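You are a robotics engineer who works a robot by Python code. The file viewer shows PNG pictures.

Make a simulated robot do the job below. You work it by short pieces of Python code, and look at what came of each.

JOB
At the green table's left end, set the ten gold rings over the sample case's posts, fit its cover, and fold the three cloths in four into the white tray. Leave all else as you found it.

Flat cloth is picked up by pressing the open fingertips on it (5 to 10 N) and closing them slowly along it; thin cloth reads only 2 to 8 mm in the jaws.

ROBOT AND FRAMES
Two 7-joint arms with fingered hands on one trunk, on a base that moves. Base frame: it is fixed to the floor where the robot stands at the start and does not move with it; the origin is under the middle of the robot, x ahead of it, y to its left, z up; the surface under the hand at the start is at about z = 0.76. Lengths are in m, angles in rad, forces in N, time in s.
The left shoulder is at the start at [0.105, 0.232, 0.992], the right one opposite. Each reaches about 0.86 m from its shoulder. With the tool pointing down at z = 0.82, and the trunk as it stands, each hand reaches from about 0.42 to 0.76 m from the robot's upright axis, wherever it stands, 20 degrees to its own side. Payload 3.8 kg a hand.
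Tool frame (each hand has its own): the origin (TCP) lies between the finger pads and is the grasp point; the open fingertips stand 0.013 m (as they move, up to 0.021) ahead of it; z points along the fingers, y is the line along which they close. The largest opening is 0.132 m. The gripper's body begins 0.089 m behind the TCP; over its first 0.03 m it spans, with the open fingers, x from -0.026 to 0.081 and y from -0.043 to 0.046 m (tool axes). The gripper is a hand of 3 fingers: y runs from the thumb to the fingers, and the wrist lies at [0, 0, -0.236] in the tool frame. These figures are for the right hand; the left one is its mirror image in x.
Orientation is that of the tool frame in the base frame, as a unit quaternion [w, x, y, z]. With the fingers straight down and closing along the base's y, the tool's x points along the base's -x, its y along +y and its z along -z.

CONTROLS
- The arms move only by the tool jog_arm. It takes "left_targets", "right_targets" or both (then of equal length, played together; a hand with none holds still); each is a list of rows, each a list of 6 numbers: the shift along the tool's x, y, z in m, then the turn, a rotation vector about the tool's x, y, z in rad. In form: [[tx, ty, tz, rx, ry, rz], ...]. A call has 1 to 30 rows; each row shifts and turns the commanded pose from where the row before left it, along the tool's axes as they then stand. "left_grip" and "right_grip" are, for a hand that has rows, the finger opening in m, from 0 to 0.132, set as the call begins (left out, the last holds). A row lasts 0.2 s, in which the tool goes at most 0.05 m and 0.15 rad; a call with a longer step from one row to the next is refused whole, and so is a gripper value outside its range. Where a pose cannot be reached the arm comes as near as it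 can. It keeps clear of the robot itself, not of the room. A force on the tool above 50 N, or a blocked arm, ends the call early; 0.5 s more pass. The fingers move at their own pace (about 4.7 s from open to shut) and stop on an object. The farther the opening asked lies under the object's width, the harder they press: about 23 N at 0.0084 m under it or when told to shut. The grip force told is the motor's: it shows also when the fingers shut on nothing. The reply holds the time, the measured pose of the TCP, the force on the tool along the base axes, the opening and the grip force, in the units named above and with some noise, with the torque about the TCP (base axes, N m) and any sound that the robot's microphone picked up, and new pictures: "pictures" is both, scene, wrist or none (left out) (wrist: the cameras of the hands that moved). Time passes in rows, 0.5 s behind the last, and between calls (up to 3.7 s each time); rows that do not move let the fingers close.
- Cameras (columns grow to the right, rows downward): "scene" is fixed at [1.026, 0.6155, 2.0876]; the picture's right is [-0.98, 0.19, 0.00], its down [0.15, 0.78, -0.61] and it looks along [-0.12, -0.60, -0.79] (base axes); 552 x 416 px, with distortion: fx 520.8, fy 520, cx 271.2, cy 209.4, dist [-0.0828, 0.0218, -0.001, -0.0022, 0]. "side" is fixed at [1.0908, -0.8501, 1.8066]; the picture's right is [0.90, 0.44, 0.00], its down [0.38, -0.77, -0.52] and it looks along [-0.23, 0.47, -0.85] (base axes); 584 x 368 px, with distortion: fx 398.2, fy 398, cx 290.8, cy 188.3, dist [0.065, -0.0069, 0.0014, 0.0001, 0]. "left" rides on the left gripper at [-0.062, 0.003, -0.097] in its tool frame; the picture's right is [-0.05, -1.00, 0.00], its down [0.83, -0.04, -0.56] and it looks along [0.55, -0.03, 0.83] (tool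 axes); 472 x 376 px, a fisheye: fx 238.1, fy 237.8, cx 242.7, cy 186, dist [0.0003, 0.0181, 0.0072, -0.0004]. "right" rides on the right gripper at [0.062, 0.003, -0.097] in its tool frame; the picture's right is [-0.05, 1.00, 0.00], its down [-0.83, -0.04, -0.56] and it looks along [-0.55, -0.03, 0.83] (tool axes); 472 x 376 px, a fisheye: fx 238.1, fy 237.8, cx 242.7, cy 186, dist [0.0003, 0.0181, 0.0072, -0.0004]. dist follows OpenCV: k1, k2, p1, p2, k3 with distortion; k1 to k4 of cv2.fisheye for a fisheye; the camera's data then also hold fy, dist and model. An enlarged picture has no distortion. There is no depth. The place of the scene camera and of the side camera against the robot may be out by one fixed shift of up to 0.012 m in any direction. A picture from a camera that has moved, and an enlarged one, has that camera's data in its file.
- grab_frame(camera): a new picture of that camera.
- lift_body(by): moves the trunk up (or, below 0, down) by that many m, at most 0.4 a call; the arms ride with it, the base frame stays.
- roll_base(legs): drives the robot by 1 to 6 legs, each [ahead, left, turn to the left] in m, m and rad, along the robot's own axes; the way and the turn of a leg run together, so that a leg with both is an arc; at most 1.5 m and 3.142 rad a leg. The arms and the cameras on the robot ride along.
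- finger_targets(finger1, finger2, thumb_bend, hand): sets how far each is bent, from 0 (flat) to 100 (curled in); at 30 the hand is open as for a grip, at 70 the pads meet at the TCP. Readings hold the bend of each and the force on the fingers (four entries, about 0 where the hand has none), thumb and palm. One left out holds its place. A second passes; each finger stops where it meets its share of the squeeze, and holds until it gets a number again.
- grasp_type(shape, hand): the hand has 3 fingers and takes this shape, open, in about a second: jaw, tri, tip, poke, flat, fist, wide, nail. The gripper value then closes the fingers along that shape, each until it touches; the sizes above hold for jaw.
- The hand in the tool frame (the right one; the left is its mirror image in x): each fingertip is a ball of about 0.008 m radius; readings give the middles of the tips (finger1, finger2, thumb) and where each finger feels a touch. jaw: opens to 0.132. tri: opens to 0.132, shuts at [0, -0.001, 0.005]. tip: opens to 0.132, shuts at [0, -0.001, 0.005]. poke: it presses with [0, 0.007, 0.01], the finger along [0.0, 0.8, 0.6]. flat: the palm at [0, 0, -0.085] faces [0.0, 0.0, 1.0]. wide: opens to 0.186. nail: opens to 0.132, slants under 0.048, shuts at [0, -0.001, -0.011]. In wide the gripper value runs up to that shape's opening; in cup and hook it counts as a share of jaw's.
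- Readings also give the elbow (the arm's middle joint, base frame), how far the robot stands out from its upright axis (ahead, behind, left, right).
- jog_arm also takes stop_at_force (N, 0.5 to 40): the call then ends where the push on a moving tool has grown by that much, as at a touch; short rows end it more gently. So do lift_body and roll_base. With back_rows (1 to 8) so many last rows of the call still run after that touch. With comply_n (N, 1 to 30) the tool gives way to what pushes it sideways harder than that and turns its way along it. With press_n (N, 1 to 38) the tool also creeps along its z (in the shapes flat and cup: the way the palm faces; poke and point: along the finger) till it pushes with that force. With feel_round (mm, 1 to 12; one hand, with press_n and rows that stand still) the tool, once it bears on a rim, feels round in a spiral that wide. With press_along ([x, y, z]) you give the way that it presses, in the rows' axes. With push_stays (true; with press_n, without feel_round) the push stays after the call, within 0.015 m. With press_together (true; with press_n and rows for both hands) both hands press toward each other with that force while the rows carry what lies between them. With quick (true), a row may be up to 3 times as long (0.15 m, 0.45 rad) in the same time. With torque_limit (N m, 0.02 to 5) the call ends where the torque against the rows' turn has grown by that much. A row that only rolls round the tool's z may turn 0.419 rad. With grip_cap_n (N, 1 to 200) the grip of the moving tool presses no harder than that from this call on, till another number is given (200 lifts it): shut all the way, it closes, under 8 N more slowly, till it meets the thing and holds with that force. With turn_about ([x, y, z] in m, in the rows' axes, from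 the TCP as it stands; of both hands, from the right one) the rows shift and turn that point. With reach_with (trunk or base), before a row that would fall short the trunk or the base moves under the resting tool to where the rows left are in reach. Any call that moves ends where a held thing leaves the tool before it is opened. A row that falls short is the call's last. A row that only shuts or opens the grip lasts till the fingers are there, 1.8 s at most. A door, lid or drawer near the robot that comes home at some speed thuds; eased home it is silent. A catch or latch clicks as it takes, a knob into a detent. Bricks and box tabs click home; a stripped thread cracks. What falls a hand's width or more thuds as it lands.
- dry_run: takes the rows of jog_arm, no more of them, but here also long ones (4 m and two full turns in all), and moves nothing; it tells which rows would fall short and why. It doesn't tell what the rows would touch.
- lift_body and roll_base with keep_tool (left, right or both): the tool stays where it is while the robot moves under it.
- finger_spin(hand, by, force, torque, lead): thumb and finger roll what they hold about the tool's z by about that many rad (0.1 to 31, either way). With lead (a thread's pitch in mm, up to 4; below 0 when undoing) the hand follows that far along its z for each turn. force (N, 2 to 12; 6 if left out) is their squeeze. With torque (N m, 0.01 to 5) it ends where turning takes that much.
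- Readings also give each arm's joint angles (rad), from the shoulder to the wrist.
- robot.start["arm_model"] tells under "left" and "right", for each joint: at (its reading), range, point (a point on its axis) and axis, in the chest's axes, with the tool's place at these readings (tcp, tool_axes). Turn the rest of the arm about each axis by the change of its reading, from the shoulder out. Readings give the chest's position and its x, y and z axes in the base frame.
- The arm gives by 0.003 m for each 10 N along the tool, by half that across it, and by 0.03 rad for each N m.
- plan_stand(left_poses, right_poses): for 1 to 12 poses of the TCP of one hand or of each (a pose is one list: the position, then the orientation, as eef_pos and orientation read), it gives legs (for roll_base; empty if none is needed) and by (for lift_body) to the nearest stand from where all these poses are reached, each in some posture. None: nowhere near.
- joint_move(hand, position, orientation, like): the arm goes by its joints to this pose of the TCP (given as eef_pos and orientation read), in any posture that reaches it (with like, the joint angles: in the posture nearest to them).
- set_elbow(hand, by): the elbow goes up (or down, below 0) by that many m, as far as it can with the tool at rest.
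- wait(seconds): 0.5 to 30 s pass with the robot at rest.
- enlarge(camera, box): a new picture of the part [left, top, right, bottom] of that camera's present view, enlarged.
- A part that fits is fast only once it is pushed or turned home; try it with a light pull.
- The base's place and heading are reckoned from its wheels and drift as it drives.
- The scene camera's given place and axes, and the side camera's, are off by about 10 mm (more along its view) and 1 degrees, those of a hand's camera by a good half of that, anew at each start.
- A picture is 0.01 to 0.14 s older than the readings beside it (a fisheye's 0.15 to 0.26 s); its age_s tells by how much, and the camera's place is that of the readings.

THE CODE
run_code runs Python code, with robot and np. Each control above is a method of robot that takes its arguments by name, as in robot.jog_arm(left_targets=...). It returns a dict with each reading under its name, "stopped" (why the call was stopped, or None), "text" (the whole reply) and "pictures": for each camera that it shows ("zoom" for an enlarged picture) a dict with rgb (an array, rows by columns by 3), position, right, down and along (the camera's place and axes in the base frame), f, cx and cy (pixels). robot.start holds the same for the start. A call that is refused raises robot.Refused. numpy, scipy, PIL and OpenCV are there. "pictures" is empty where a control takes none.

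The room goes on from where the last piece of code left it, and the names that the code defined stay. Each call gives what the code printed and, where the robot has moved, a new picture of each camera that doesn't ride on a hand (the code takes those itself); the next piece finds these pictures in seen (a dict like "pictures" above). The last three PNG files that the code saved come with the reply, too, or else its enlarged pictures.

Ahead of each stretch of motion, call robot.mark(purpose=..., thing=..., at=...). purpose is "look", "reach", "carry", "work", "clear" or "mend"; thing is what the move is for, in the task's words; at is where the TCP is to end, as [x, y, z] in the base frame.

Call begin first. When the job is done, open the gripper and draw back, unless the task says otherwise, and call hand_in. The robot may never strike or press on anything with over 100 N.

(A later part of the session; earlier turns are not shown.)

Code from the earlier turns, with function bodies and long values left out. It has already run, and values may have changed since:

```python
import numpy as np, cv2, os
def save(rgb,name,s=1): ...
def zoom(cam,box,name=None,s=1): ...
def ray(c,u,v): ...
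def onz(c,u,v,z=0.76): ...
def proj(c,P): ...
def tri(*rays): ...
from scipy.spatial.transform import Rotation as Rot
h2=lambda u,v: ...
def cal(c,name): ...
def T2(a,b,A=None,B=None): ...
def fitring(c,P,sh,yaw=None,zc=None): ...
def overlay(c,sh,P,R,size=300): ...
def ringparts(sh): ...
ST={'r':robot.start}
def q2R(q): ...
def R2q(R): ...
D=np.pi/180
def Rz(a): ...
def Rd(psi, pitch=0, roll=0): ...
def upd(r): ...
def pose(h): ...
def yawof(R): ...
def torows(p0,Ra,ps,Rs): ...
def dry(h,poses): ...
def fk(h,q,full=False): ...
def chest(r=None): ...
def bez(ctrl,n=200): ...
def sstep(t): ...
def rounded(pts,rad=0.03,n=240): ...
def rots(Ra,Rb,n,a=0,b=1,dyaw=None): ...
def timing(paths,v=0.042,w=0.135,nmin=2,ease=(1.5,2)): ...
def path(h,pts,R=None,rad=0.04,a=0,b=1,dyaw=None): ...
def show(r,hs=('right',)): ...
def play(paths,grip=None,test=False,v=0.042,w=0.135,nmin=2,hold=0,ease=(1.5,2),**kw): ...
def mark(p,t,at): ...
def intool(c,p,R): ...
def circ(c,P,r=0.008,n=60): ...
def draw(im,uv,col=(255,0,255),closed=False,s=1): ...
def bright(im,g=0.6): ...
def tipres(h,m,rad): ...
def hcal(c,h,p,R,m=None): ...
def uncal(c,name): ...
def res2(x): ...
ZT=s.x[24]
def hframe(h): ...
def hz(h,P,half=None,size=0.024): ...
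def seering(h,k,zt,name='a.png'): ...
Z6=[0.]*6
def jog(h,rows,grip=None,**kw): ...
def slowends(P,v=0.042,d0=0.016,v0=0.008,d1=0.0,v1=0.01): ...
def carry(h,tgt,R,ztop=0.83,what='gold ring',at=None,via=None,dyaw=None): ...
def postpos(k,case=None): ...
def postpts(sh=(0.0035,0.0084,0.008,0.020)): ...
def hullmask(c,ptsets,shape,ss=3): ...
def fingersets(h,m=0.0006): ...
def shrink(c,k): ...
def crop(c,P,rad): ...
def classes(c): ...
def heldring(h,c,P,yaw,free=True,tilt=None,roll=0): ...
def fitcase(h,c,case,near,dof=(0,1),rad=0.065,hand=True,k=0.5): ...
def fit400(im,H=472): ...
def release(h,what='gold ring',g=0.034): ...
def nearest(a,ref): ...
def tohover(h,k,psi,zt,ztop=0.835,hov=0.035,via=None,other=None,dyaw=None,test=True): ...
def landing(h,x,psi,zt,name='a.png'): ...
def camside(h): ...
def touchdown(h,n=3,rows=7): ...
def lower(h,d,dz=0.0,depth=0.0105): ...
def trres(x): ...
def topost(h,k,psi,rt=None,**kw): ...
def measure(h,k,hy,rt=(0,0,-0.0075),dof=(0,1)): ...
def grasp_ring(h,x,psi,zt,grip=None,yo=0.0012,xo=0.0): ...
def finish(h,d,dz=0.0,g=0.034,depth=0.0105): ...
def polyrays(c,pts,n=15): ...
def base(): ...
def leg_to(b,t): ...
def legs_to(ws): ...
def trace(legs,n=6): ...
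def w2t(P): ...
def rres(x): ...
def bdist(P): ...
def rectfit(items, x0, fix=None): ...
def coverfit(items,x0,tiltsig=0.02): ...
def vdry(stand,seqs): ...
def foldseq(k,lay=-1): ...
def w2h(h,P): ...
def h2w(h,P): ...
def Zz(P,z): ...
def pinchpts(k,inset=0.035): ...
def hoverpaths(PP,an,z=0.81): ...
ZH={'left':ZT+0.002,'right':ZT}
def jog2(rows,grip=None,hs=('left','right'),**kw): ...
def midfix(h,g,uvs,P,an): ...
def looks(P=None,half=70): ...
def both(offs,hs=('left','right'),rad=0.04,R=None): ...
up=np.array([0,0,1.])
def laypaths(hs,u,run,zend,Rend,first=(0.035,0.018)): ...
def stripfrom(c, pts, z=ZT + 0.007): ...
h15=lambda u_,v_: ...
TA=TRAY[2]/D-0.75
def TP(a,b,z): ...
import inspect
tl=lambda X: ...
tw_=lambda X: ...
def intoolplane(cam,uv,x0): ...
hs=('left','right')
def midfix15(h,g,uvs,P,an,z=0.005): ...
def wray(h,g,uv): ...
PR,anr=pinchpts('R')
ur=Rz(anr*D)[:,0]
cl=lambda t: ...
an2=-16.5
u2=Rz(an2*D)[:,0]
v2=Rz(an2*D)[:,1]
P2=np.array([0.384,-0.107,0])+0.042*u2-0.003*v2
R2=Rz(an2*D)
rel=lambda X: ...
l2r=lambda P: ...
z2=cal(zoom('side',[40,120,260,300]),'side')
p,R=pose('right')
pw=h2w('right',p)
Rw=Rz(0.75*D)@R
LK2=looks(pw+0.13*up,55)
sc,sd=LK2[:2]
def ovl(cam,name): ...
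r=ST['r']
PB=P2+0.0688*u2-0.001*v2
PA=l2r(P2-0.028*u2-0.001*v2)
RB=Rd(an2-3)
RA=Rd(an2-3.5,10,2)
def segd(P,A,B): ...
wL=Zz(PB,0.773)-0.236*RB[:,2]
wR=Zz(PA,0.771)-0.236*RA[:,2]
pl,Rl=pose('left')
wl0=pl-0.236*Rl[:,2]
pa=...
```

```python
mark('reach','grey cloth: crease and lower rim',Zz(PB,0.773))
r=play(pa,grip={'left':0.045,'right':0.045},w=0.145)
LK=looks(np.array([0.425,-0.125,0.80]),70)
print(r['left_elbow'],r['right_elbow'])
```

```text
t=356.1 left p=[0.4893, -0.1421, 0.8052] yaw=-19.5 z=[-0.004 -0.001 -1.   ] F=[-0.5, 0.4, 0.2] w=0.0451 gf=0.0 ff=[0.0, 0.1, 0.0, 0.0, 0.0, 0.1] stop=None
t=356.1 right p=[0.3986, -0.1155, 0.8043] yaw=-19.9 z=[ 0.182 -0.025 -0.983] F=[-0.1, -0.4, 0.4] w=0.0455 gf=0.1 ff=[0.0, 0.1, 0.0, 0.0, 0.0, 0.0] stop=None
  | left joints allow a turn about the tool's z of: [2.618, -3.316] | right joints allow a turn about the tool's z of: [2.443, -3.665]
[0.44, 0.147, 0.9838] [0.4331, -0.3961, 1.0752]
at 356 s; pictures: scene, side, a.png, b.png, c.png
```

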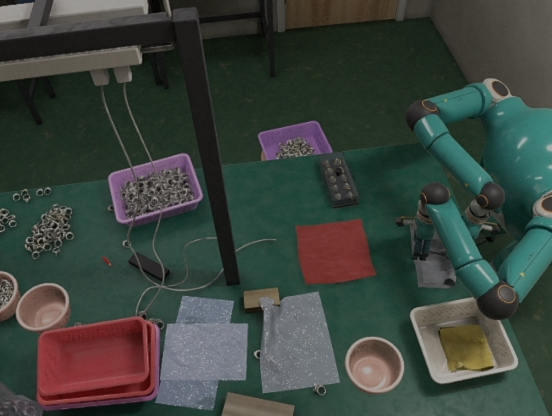

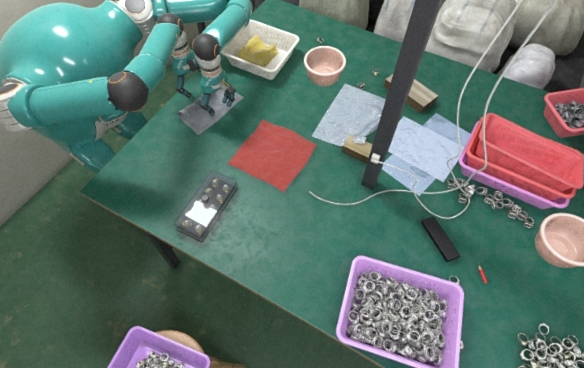

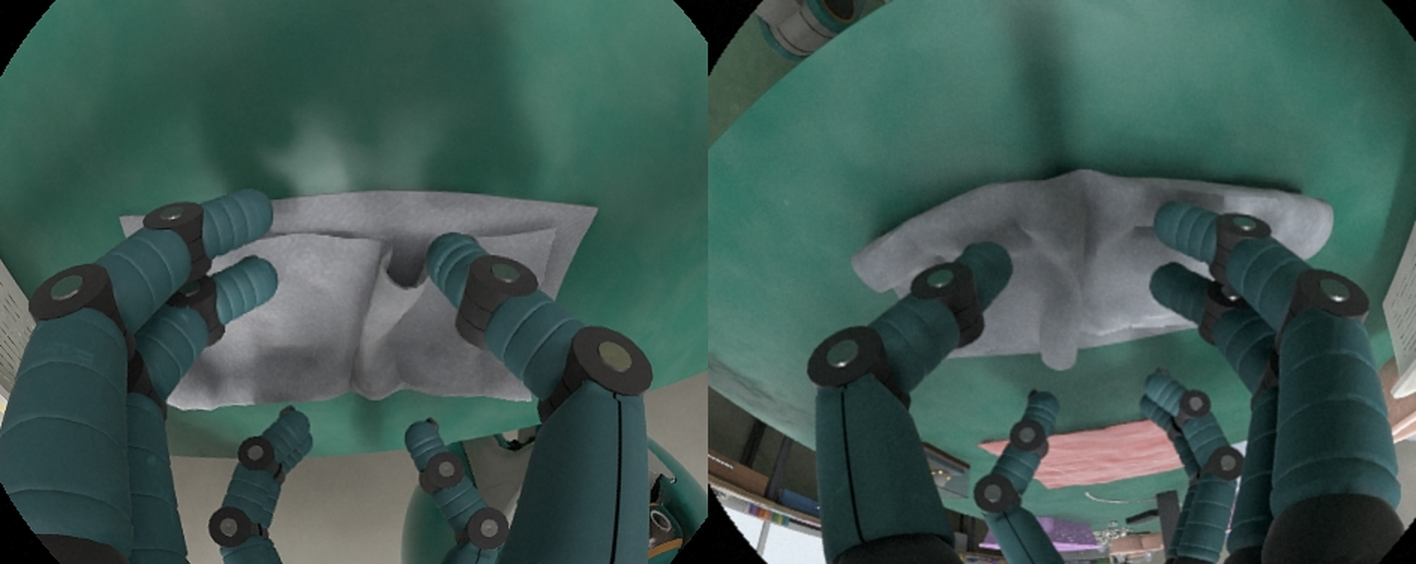

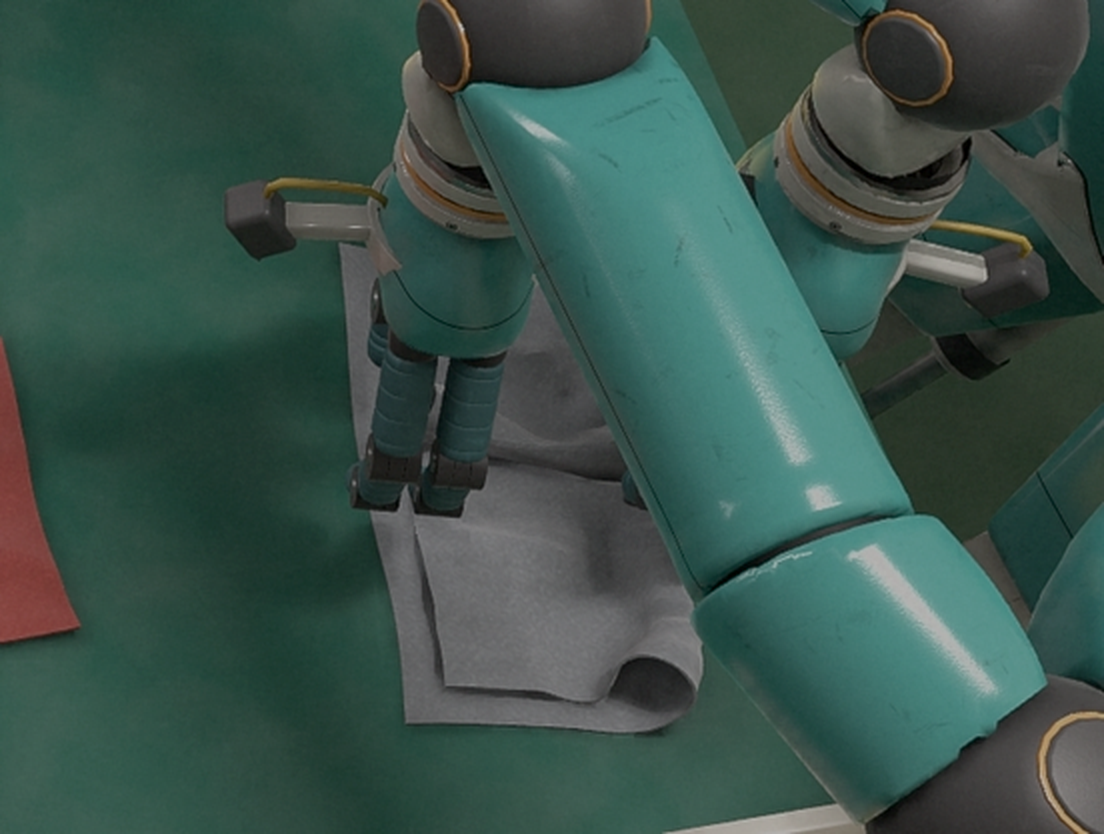

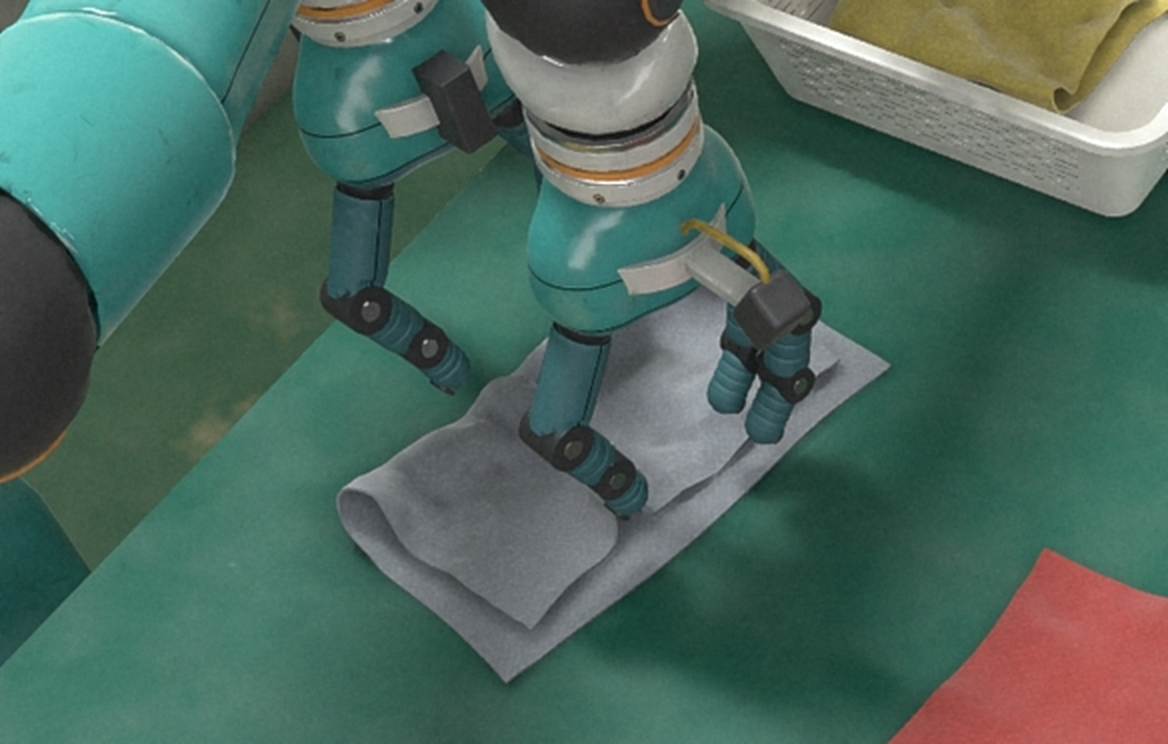

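```python
sc,sd,gL,gR=LK
relB=lambda X:np.round(((X-PB)@R2)[:2],4);relA=lambda X:np.round(((X-PA)@R2)[:2],4)
print('LEFT')
for nm,uv,z in [('bot+',(119,217),0.003),('bot-',(599,208),0.003),('bot e1',(280,199),0.003),('bot e2',(370,191),0.003),('bot e3',(440,192),0.003),('top e1',(285,234),0.008),('top e2',(370,239),0.008),('top e3',(495,233),0.009)]:
    print(nm,relB(onz(gL,*h15(*uv),ZH['left']+z)))
for t in ST['r']['left_fingertips']: print('tip',relB(PB+RB@np.array(t)))
print('RIGHT')
for nm,uv,z in [('cr-',(853,262),0.012),('cr+',(1333,212),0.016),('c1',(985,185),0.008),('c2',(1085,170),0.008),('c3',(1170,180),0.008)]:
    print(nm,relA(onz(gR,*h15(uv[0]-708,uv[1]),ZH['right']+z)))
for t in ST['r']['right_fingertips']: print('tip',relA(PA+RA@np.array(t)),(RA@np.array(t))[2])
```

```text
LEFT
bot+ [-0.0005  0.1117]
bot- [ 0.0037 -0.1112]
bot e1 [0.003  0.0306]
bot e2 [ 0.0058 -0.0054]
bot e3 [ 0.006  -0.0332]
top e1 [-0.0103  0.0289]
top e2 [-0.0129 -0.0055]
top e3 [-0.0088 -0.0572]
tip [0.0135 0.0293]
tip [-0.0099  0.031 ]
tip [-0.0019 -0.0325]
RIGHT
cr- [ 0.0072 -0.1089]
cr+ [0.0048 0.1221]
c1 [-0.0177 -0.0342]
c2 [-0.0184  0.0049]
c3 [-0.0108  0.0385]
tip [-0.0087  0.0321] -0.006861171755856303
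tip [0.0139 0.03  ] -0.002578695007779099
tip [-0.0009 -0.0312] -0.0045841775007952
at 356 s; pictures: none, as the robot has not moved
```

```python
PB=PB+0.0015*u2-0.001*v2;PA=PA+0.003*v2;RB=Rd(an2-5);RA=Rd(an2-6.5,10,2)
r=play({'left':path('left',[Zz(PB,0.795),Zz(PB,ZH['left']+0.021)],RB,rad=0.006,b=0.7),'right':path('right',[Zz(PA,0.793),Zz(PA,ZH['right']+0.023)],RA,rad=0.006,b=0.7)},v=0.013)
mark('work','grey cloth: pinch up the strip',Zz(PB,0.772))
r=jog2([Z6]*7,press_n=6)
g0=[hframe('left'),hframe('right')]
r=jog2([Z6]*12,grip=0,press_n=6,grip_cap_n=7.5)
LK=looks(np.array([0.425,-0.125,0.80]),70)
save(np.vstack([np.hstack([bright(g['rgb'],0.9) for g in g0]),np.hstack([bright(g['rgb'],0.9) for g in LK[2:]])]),'a.png',1.5)
```

```text
t=357.4 left p=[0.4898, -0.1433, 0.778] yaw=-21.4 z=[ 0.002 -0.002 -1.   ] F=[-0.6, 0.7, 0.0] w=0.0451 gf=0.1 ff=[0.0, 0.0, 0.0, 0.0, 0.0, 0.0] stop=None
t=357.4 right p=[0.4037, -0.1145, 0.7783] yaw=-22.8 z=[ 0.169 -0.038 -0.985] F=[0.2, -0.4, 0.7] w=0.0455 gf=0.0 ff=[0.1, 0.0, 0.0, 0.0, 0.0, 0.0] stop=None
  | left joints allow a turn about the tool's z of: [2.443, -3.316] | right joints allow a turn about the tool's z of: [2.269, -3.665]
t=359.1 left p=[0.4902, -0.1432, 0.773] yaw=-21.4 z=[ 0.002  0.002 -1.   ] F=[-0.2, 1.1, 5.3] w=0.0454 gf=0.1 ff=[0.1, 0.0, 0.0, 0.1, 0.0, 0.0] stop=None
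t=359.1 right p=[0.4049, -0.1143, 0.7727] yaw=-22.8 z=[ 0.168 -0.036 -0.985] F=[-1.2, 0.1, 6.9] w=0.0447 gf=0.1 ff=[0.1, 0.1, 0.0, 0.1, 0.3, 0.0] stop=None
  | left joints allow a turn about the tool's z of: [2.443, -3.316] | right joints allow a turn about the tool's z of: [2.269, -3.665]
t=364.4 left p=[0.49, -0.1442, 0.7724] yaw=-21.4 z=[ 0.001 -0.004 -1.   ] F=[-1.2, -0.5, 4.8] w=0.0 gf=7.5 ff=[0.1, 0.0, 0.0, 0.0, 0.1, 0.1] stop=None
t=364.4 right p=[0.405, -0.1149, 0.7724] yaw=-22.9 z=[ 0.171 -0.036 -0.985] F=[0.7, -0.4, 5.8] w=0.0 gf=7.3 ff=[0.0, 0.1, 0.1, 0.0, 0.1, 0.0] stop=None
  | left joints allow a turn about the tool's z of: [2.443, -3.316] | right joints allow a turn about the tool's z of: [2.269, -3.665]
at 364 s; pictures: scene, side, b.png, c.png, a.png
```

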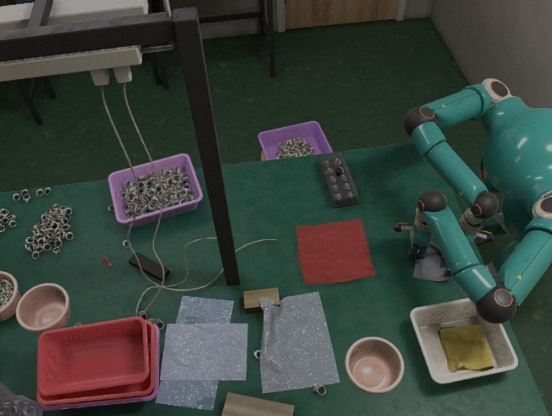

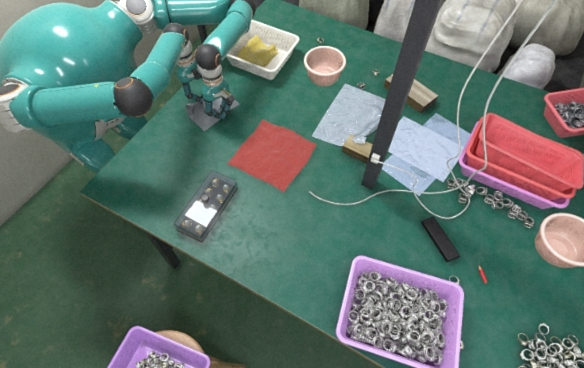

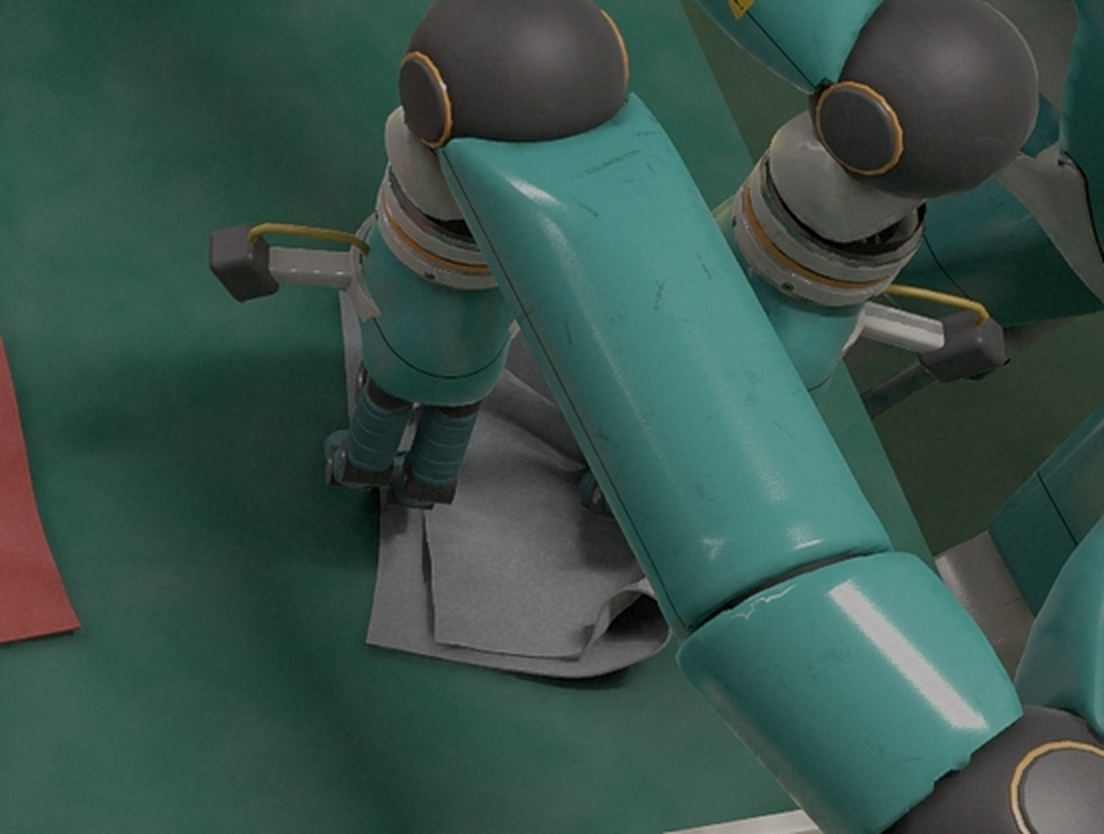

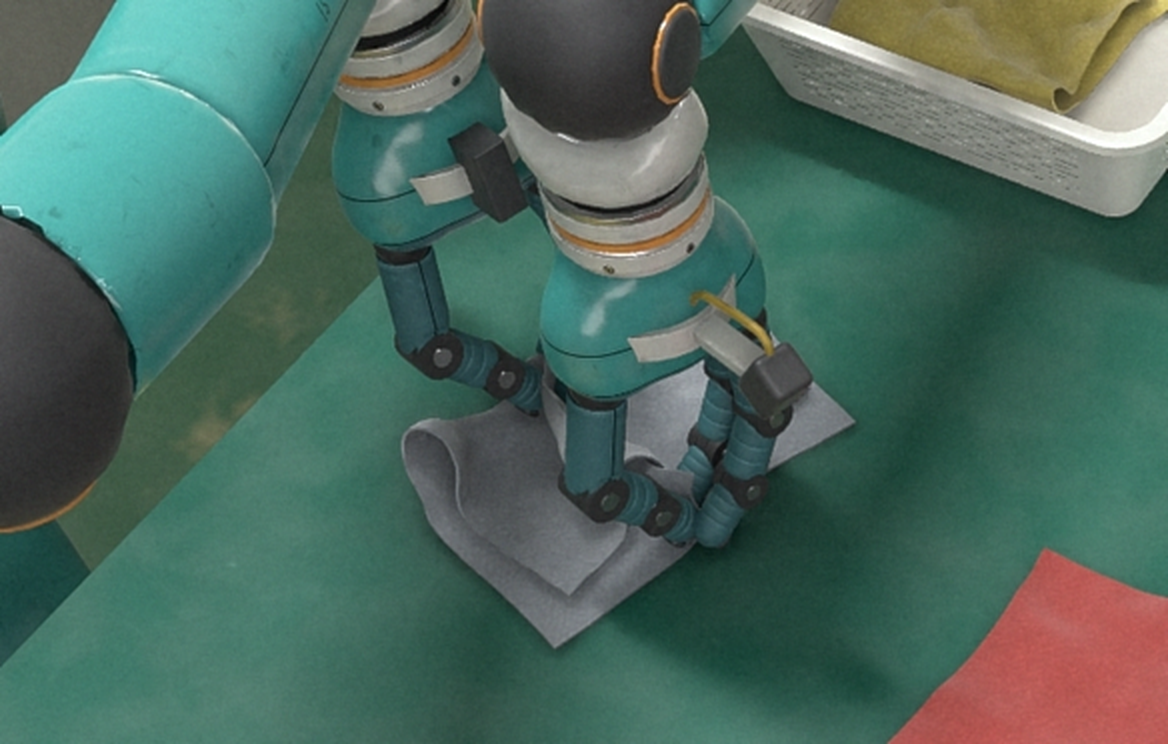

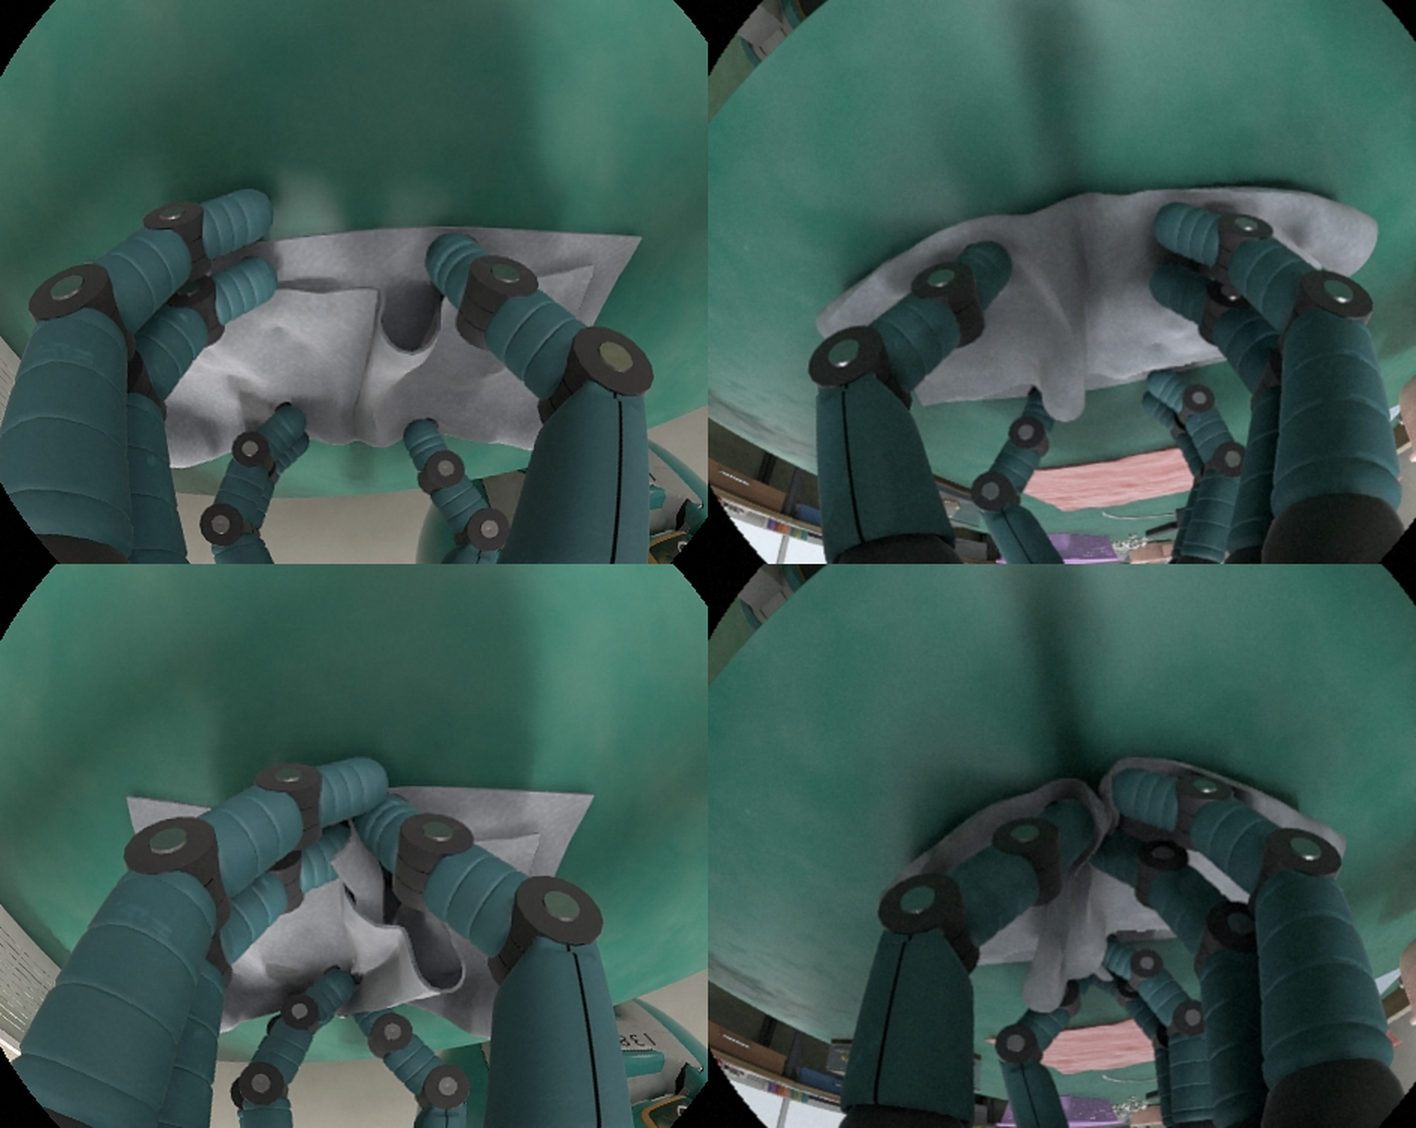

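```python
mark('carry','grey cloth: fold in four',Zz(PB,0.90))
r=play({h:path(h,[pose(h)[0]+0.125*up]) for h in hs},v=0.018)
LK=looks(np.array([0.425,-0.125,0.85]),70)
```

```text
t=366.6 left p=[0.4893, -0.1441, 0.895] yaw=-21.3 z=[ 0.002 -0.    -1.   ] F=[-0.4, 0.5, -0.2] w=0.0 gf=7.0 ff=[0.0, 0.0, 0.1, 0.1, 0.1, 0.0] stop=None
t=366.6 right p=[0.4057, -0.1142, 0.8951] yaw=-23.0 z=[ 0.168 -0.036 -0.985] F=[0.5, -0.4, 0.4] w=0.0 gf=7.3 ff=[0.0, 0.0, 0.0, 0.0, 0.0, 0.0] stop=None
  | left joints allow a turn about the tool's z of: [2.618, -3.491] | right joints allow a turn about the tool's z of: [2.443, -3.665]
at 367 s; pictures: scene, side, a.png, b.png, c.png
```

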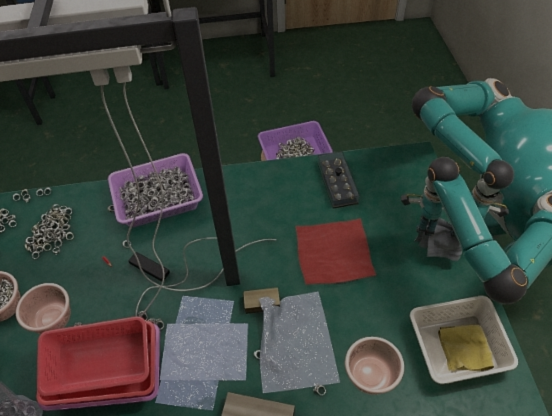

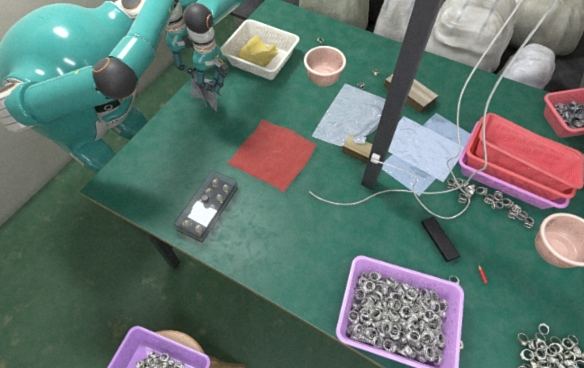

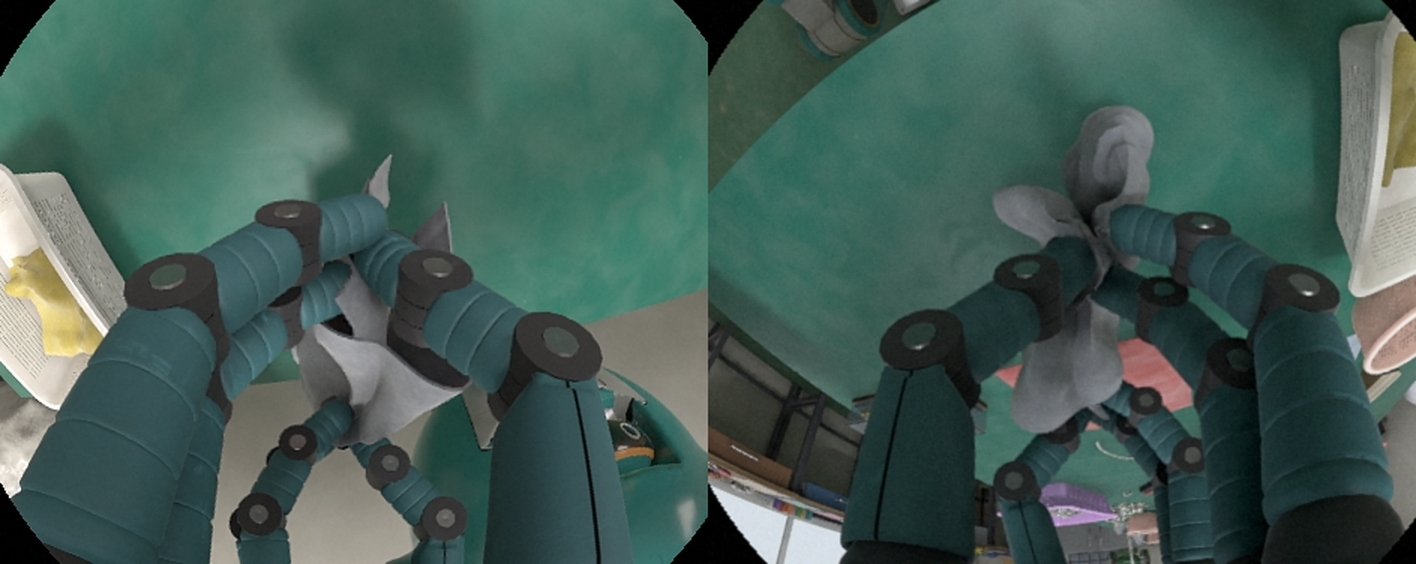

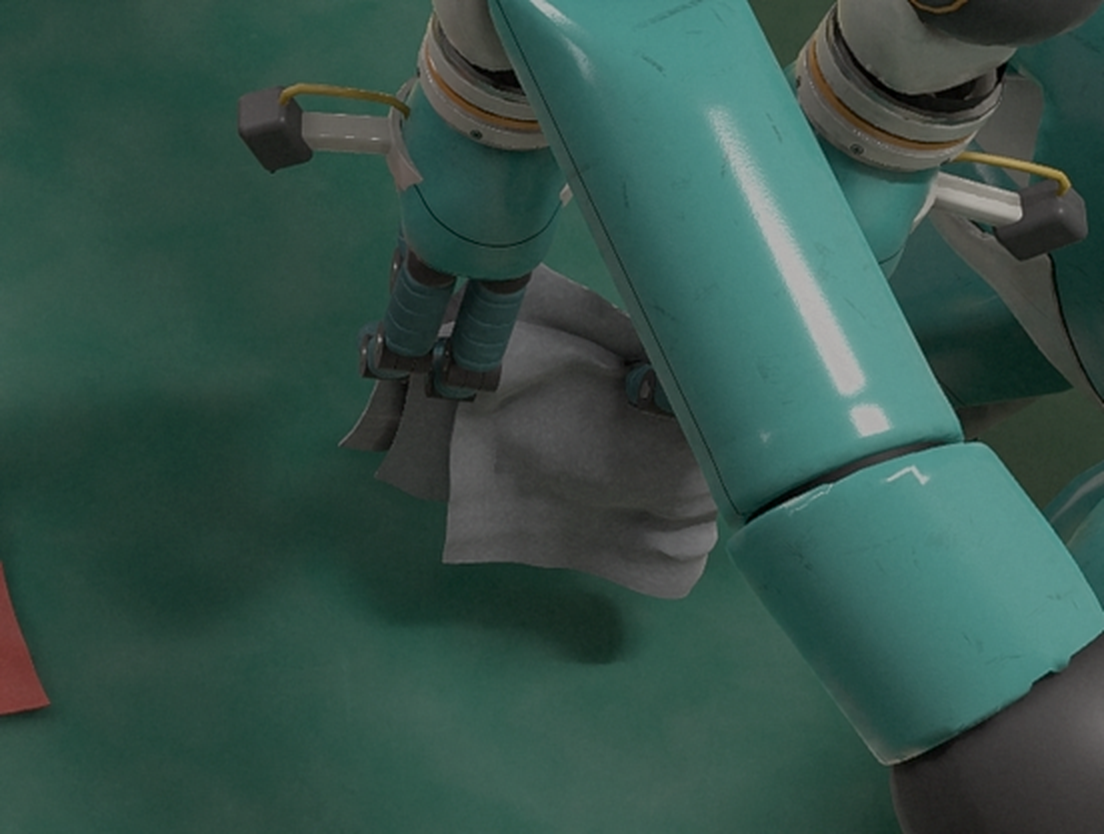

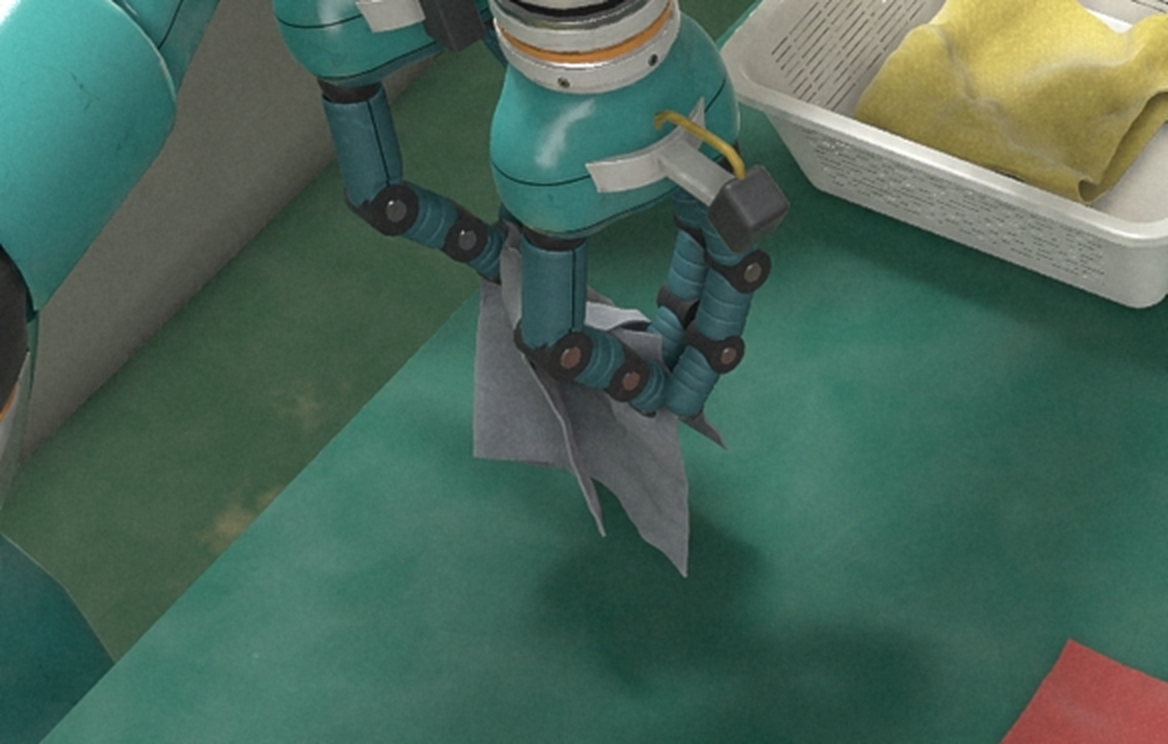

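```python
sc,sd,gL,gR=LK
Cw=(h2w('left',pose('left')[0])+h2w('right',pose('right')[0]))/2;R2w=Rz((an2+0.75)*D)
rw=lambda X:np.round((X-Cw)@R2w,4)
for nm,A,B in [('inner thumb side',(339,446),(686,576)),('inner finger side',(375,478),(726,447))]:
    X,e=T2(A,B,sc,sd);print(nm,rw(X),np.round(e,4))
for nm,X in [('inner th L',tri(ray(sd,*h2(686,576)),wray('left',gL,(446,203)))),('inner f L',tri(ray(sd,*h2(726,447)),wray('left',gL,(391,155)))),('crease th',tri(ray(sd,*h2(474,457)),wray('right',gR,(996-708,200)))),('crease f',tri(ray(sc,*h2(705,570)),wray('right',gR,(1120-708,108))))]:
    print(nm,rw(X[0]),np.round(X[1],4))
for z in(0.80,0.81,0.82,0.83): print(z,'outer th',rw(onz(sd,*h2(604,536),z)),'outer f',rw(onz(sc,*h2(443,562),z)))
print(rw(h2w('left',pose('left')[0])),rw(h2w('right',pose('right')[0])))
z3=cal(zoom('scene',[425,310,505,385]),'scene');save(bright(z3['rgb'],0.7),'b.png',2)
z2=cal(zoom('side',[170,55,240,120]),'side');save(bright(z2['rgb'],0.7),'c.png',2)
```

```text
inner thumb side [ 0.0577 -0.015  -0.0946] [0.0001 0.0001]
inner finger side [ 0.0522  0.0225 -0.0581] [0.0026 0.0026]
inner th L [ 0.059  -0.0335 -0.0653] [0.0188 0.0188]
inner f L [ 0.0827 -0.0091 -0.009 ] [0.0068 0.0068]
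crease th [-0.036  -0.0383 -0.0751] [0.0007 0.0007]
crease f [-0.0708  0.0328 -0.093 ] [0.0037 0.0037]
0.8 outer th [ 0.0175 -0.0219 -0.095 ] outer f [ 0.0234  0.0361 -0.095 ]
0.81 outer th [ 0.0256 -0.0269 -0.085 ] outer f [ 0.0261  0.0426 -0.085 ]
0.82 outer th [ 0.0338 -0.032  -0.0751] outer f [ 0.0287  0.0491 -0.0751]
0.83 outer th [ 0.0419 -0.037  -0.0651] outer f [ 0.0314  0.0557 -0.065 ]
[ 0.048  -0.0024 -0.    ] [-0.048   0.0024  0.    ]
at 367 s; pictures: b.png, c.png
```

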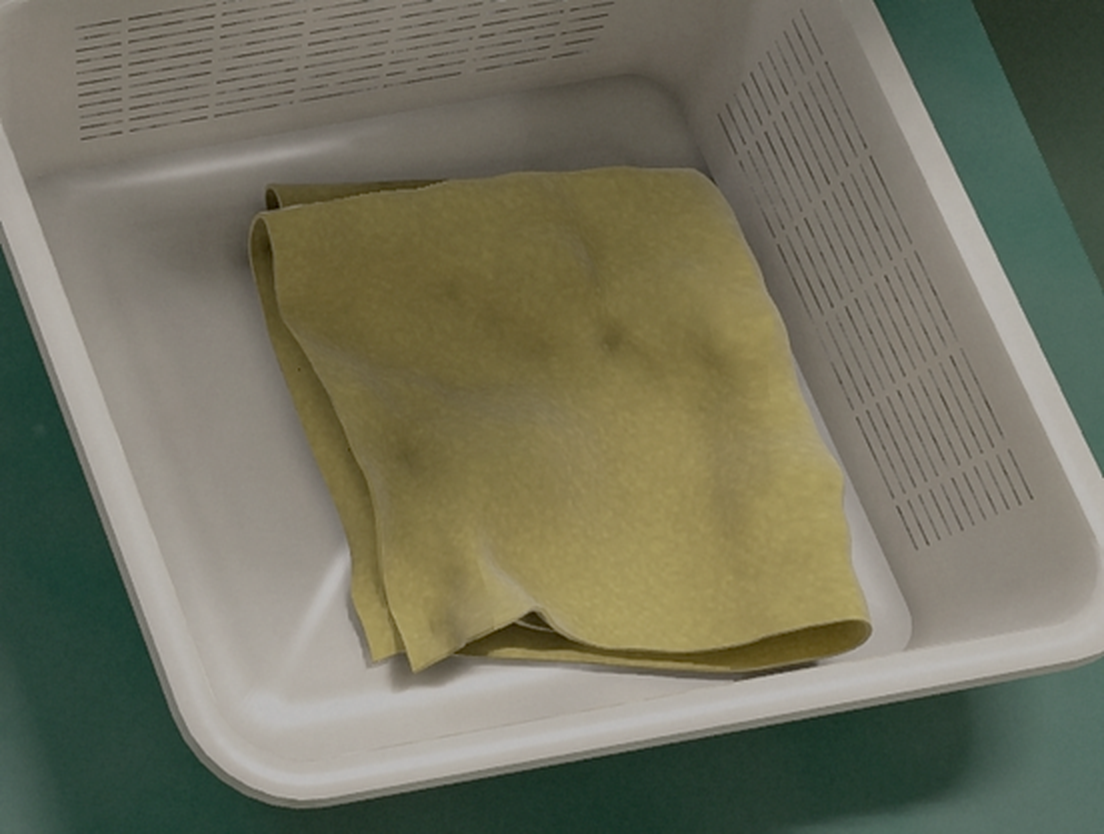

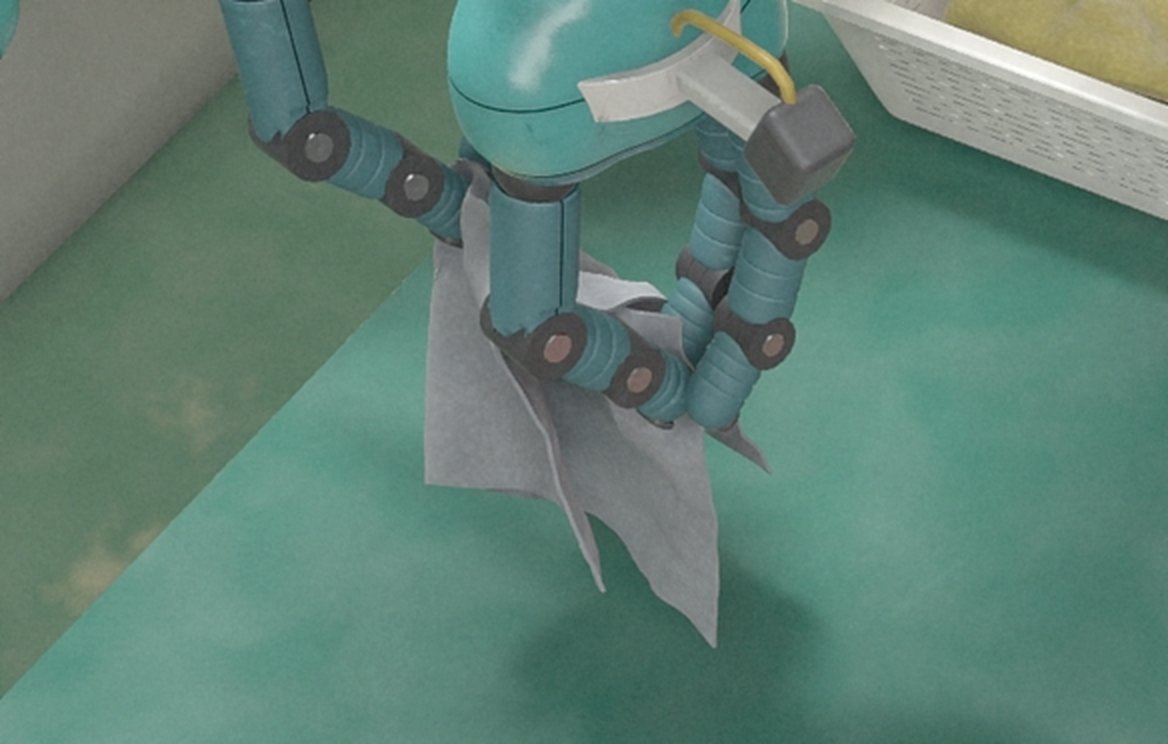

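```python
def pairc(): return (pose('left')[0]+pose('right')[0])/2
def pairpaths(pts,dyaw=0,rad=0.03,a=0,b=1,spread=0):
    C0=pairc();Pc=rounded([C0]+list(pts),rad);n=len(Pc);s=np.clip((np.linspace(0,1,n)-a)/(b-a),0,1);s=s*s*(3-2*s);out={}
    for h in('left','right'):
        p,R=pose(h);o=p-C0
        P=np.array([Pc[i]+Rz(dyaw*D*s[i])@o*(1+spread*s[i]) for i in range(n)]);Rs=[Rz(dyaw*D*s[i])@R for i in range(n)]
        ref=path(h,[p+up*0.01])[1]
        out[h]=(P,np.array(Rs) if isinstance(ref,np.ndarray) else (Rs if isinstance(ref,list) else Rot.from_matrix(np.array(Rs))))
    return out
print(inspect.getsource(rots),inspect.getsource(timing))
pa=pairpaths([np.array([0.484,-0.120,0.947])],12.8)
st=(0.06,-0.112,-0.02);print(legs_to([st]))
play(pa,test=True,v=0.018)
```

```text
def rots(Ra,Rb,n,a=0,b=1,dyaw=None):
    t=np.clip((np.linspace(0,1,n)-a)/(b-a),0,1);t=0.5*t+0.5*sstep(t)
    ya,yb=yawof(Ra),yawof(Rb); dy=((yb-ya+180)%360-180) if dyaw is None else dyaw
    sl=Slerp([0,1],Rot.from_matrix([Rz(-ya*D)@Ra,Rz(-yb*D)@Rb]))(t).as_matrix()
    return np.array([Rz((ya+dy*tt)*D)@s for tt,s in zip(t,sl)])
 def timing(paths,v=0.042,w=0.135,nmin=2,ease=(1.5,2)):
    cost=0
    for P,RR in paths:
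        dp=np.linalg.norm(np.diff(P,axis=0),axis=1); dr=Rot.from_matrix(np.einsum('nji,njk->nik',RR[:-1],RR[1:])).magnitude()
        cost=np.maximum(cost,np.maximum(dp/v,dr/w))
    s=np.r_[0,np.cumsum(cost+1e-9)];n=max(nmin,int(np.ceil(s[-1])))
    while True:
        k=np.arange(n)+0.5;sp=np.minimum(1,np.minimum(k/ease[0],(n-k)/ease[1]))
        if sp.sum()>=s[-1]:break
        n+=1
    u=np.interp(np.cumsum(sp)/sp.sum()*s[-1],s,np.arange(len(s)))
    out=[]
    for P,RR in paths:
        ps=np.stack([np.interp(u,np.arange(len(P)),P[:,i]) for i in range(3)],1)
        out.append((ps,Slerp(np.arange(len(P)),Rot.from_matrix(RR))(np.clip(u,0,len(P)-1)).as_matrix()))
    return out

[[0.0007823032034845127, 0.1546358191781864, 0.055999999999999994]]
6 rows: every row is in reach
at 367 s; pictures: scene, side
```

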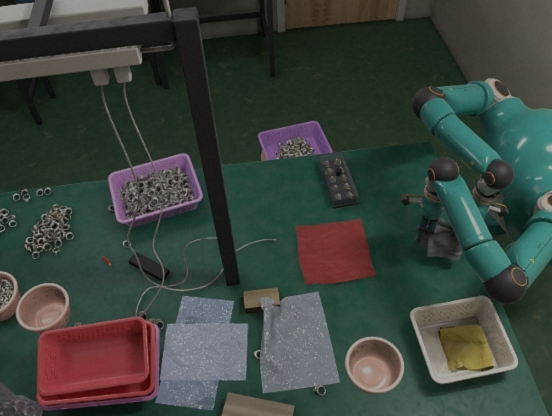

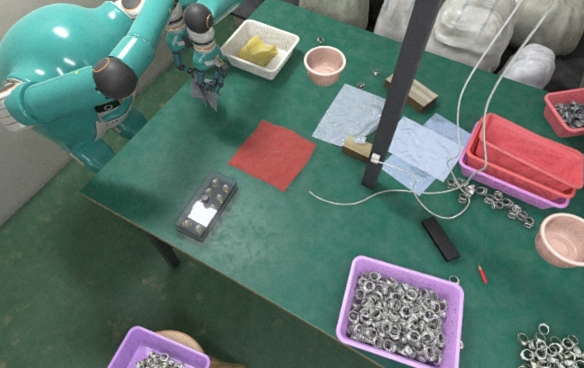

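```python
mark('carry','grey cloth into the white tray',TP(0.042,0.033,0.803))
r=play(pa,v=0.018)
r=upd(robot.roll_base(legs=legs_to([st])));show(r,hs);print(base())
LK=looks(np.array([0.4745,0.12,0.83]),75)
```

```text
t=368.4 left p=[0.5282, -0.1245, 0.9471] yaw=-8.7 z=[ 0.002 -0.002 -1.   ] F=[-0.8, 0.7, -0.2] w=0.0 gf=7.5 ff=[0.0, 0.1, 0.0, 0.0, 0.0, 0.1] stop=None
t=368.4 right p=[0.4402, -0.1147, 0.9469] yaw=-10.2 z=[ 0.17  -0.001 -0.985] F=[0.4, -0.4, -0.1] w=0.0 gf=7.3 ff=[0.0, 0.0, 0.0, 0.0, 0.0, 0.1] stop=None
  | left joints allow a turn about the tool's z of: [2.618, -3.491] | right joints allow a turn about the tool's z of: [2.793, -3.316]
t=370.6 left p=[0.5274, 0.056, 0.947] yaw=-5.6 z=[ 0.004 -0.    -1.   ] F=[-0.7, 0.4, 0.0] w=0.0 gf=7.4 ff=[0.0, 0.0, 0.0, 0.0, 0.1, 0.0] stop=None
t=370.6 right p=[0.4394, 0.061, 0.9468] yaw=-7.2 z=[ 0.168  0.008 -0.986] F=[0.3, -0.3, 0.2] w=0.0 gf=7.3 ff=[0.1, 0.0, 0.1, 0.0, 0.0, 0.0] stop=None
[ 0.0613 -0.1094 -0.023 ]
at 372 s; pictures: scene, side, a.png, b.png, c.png
```

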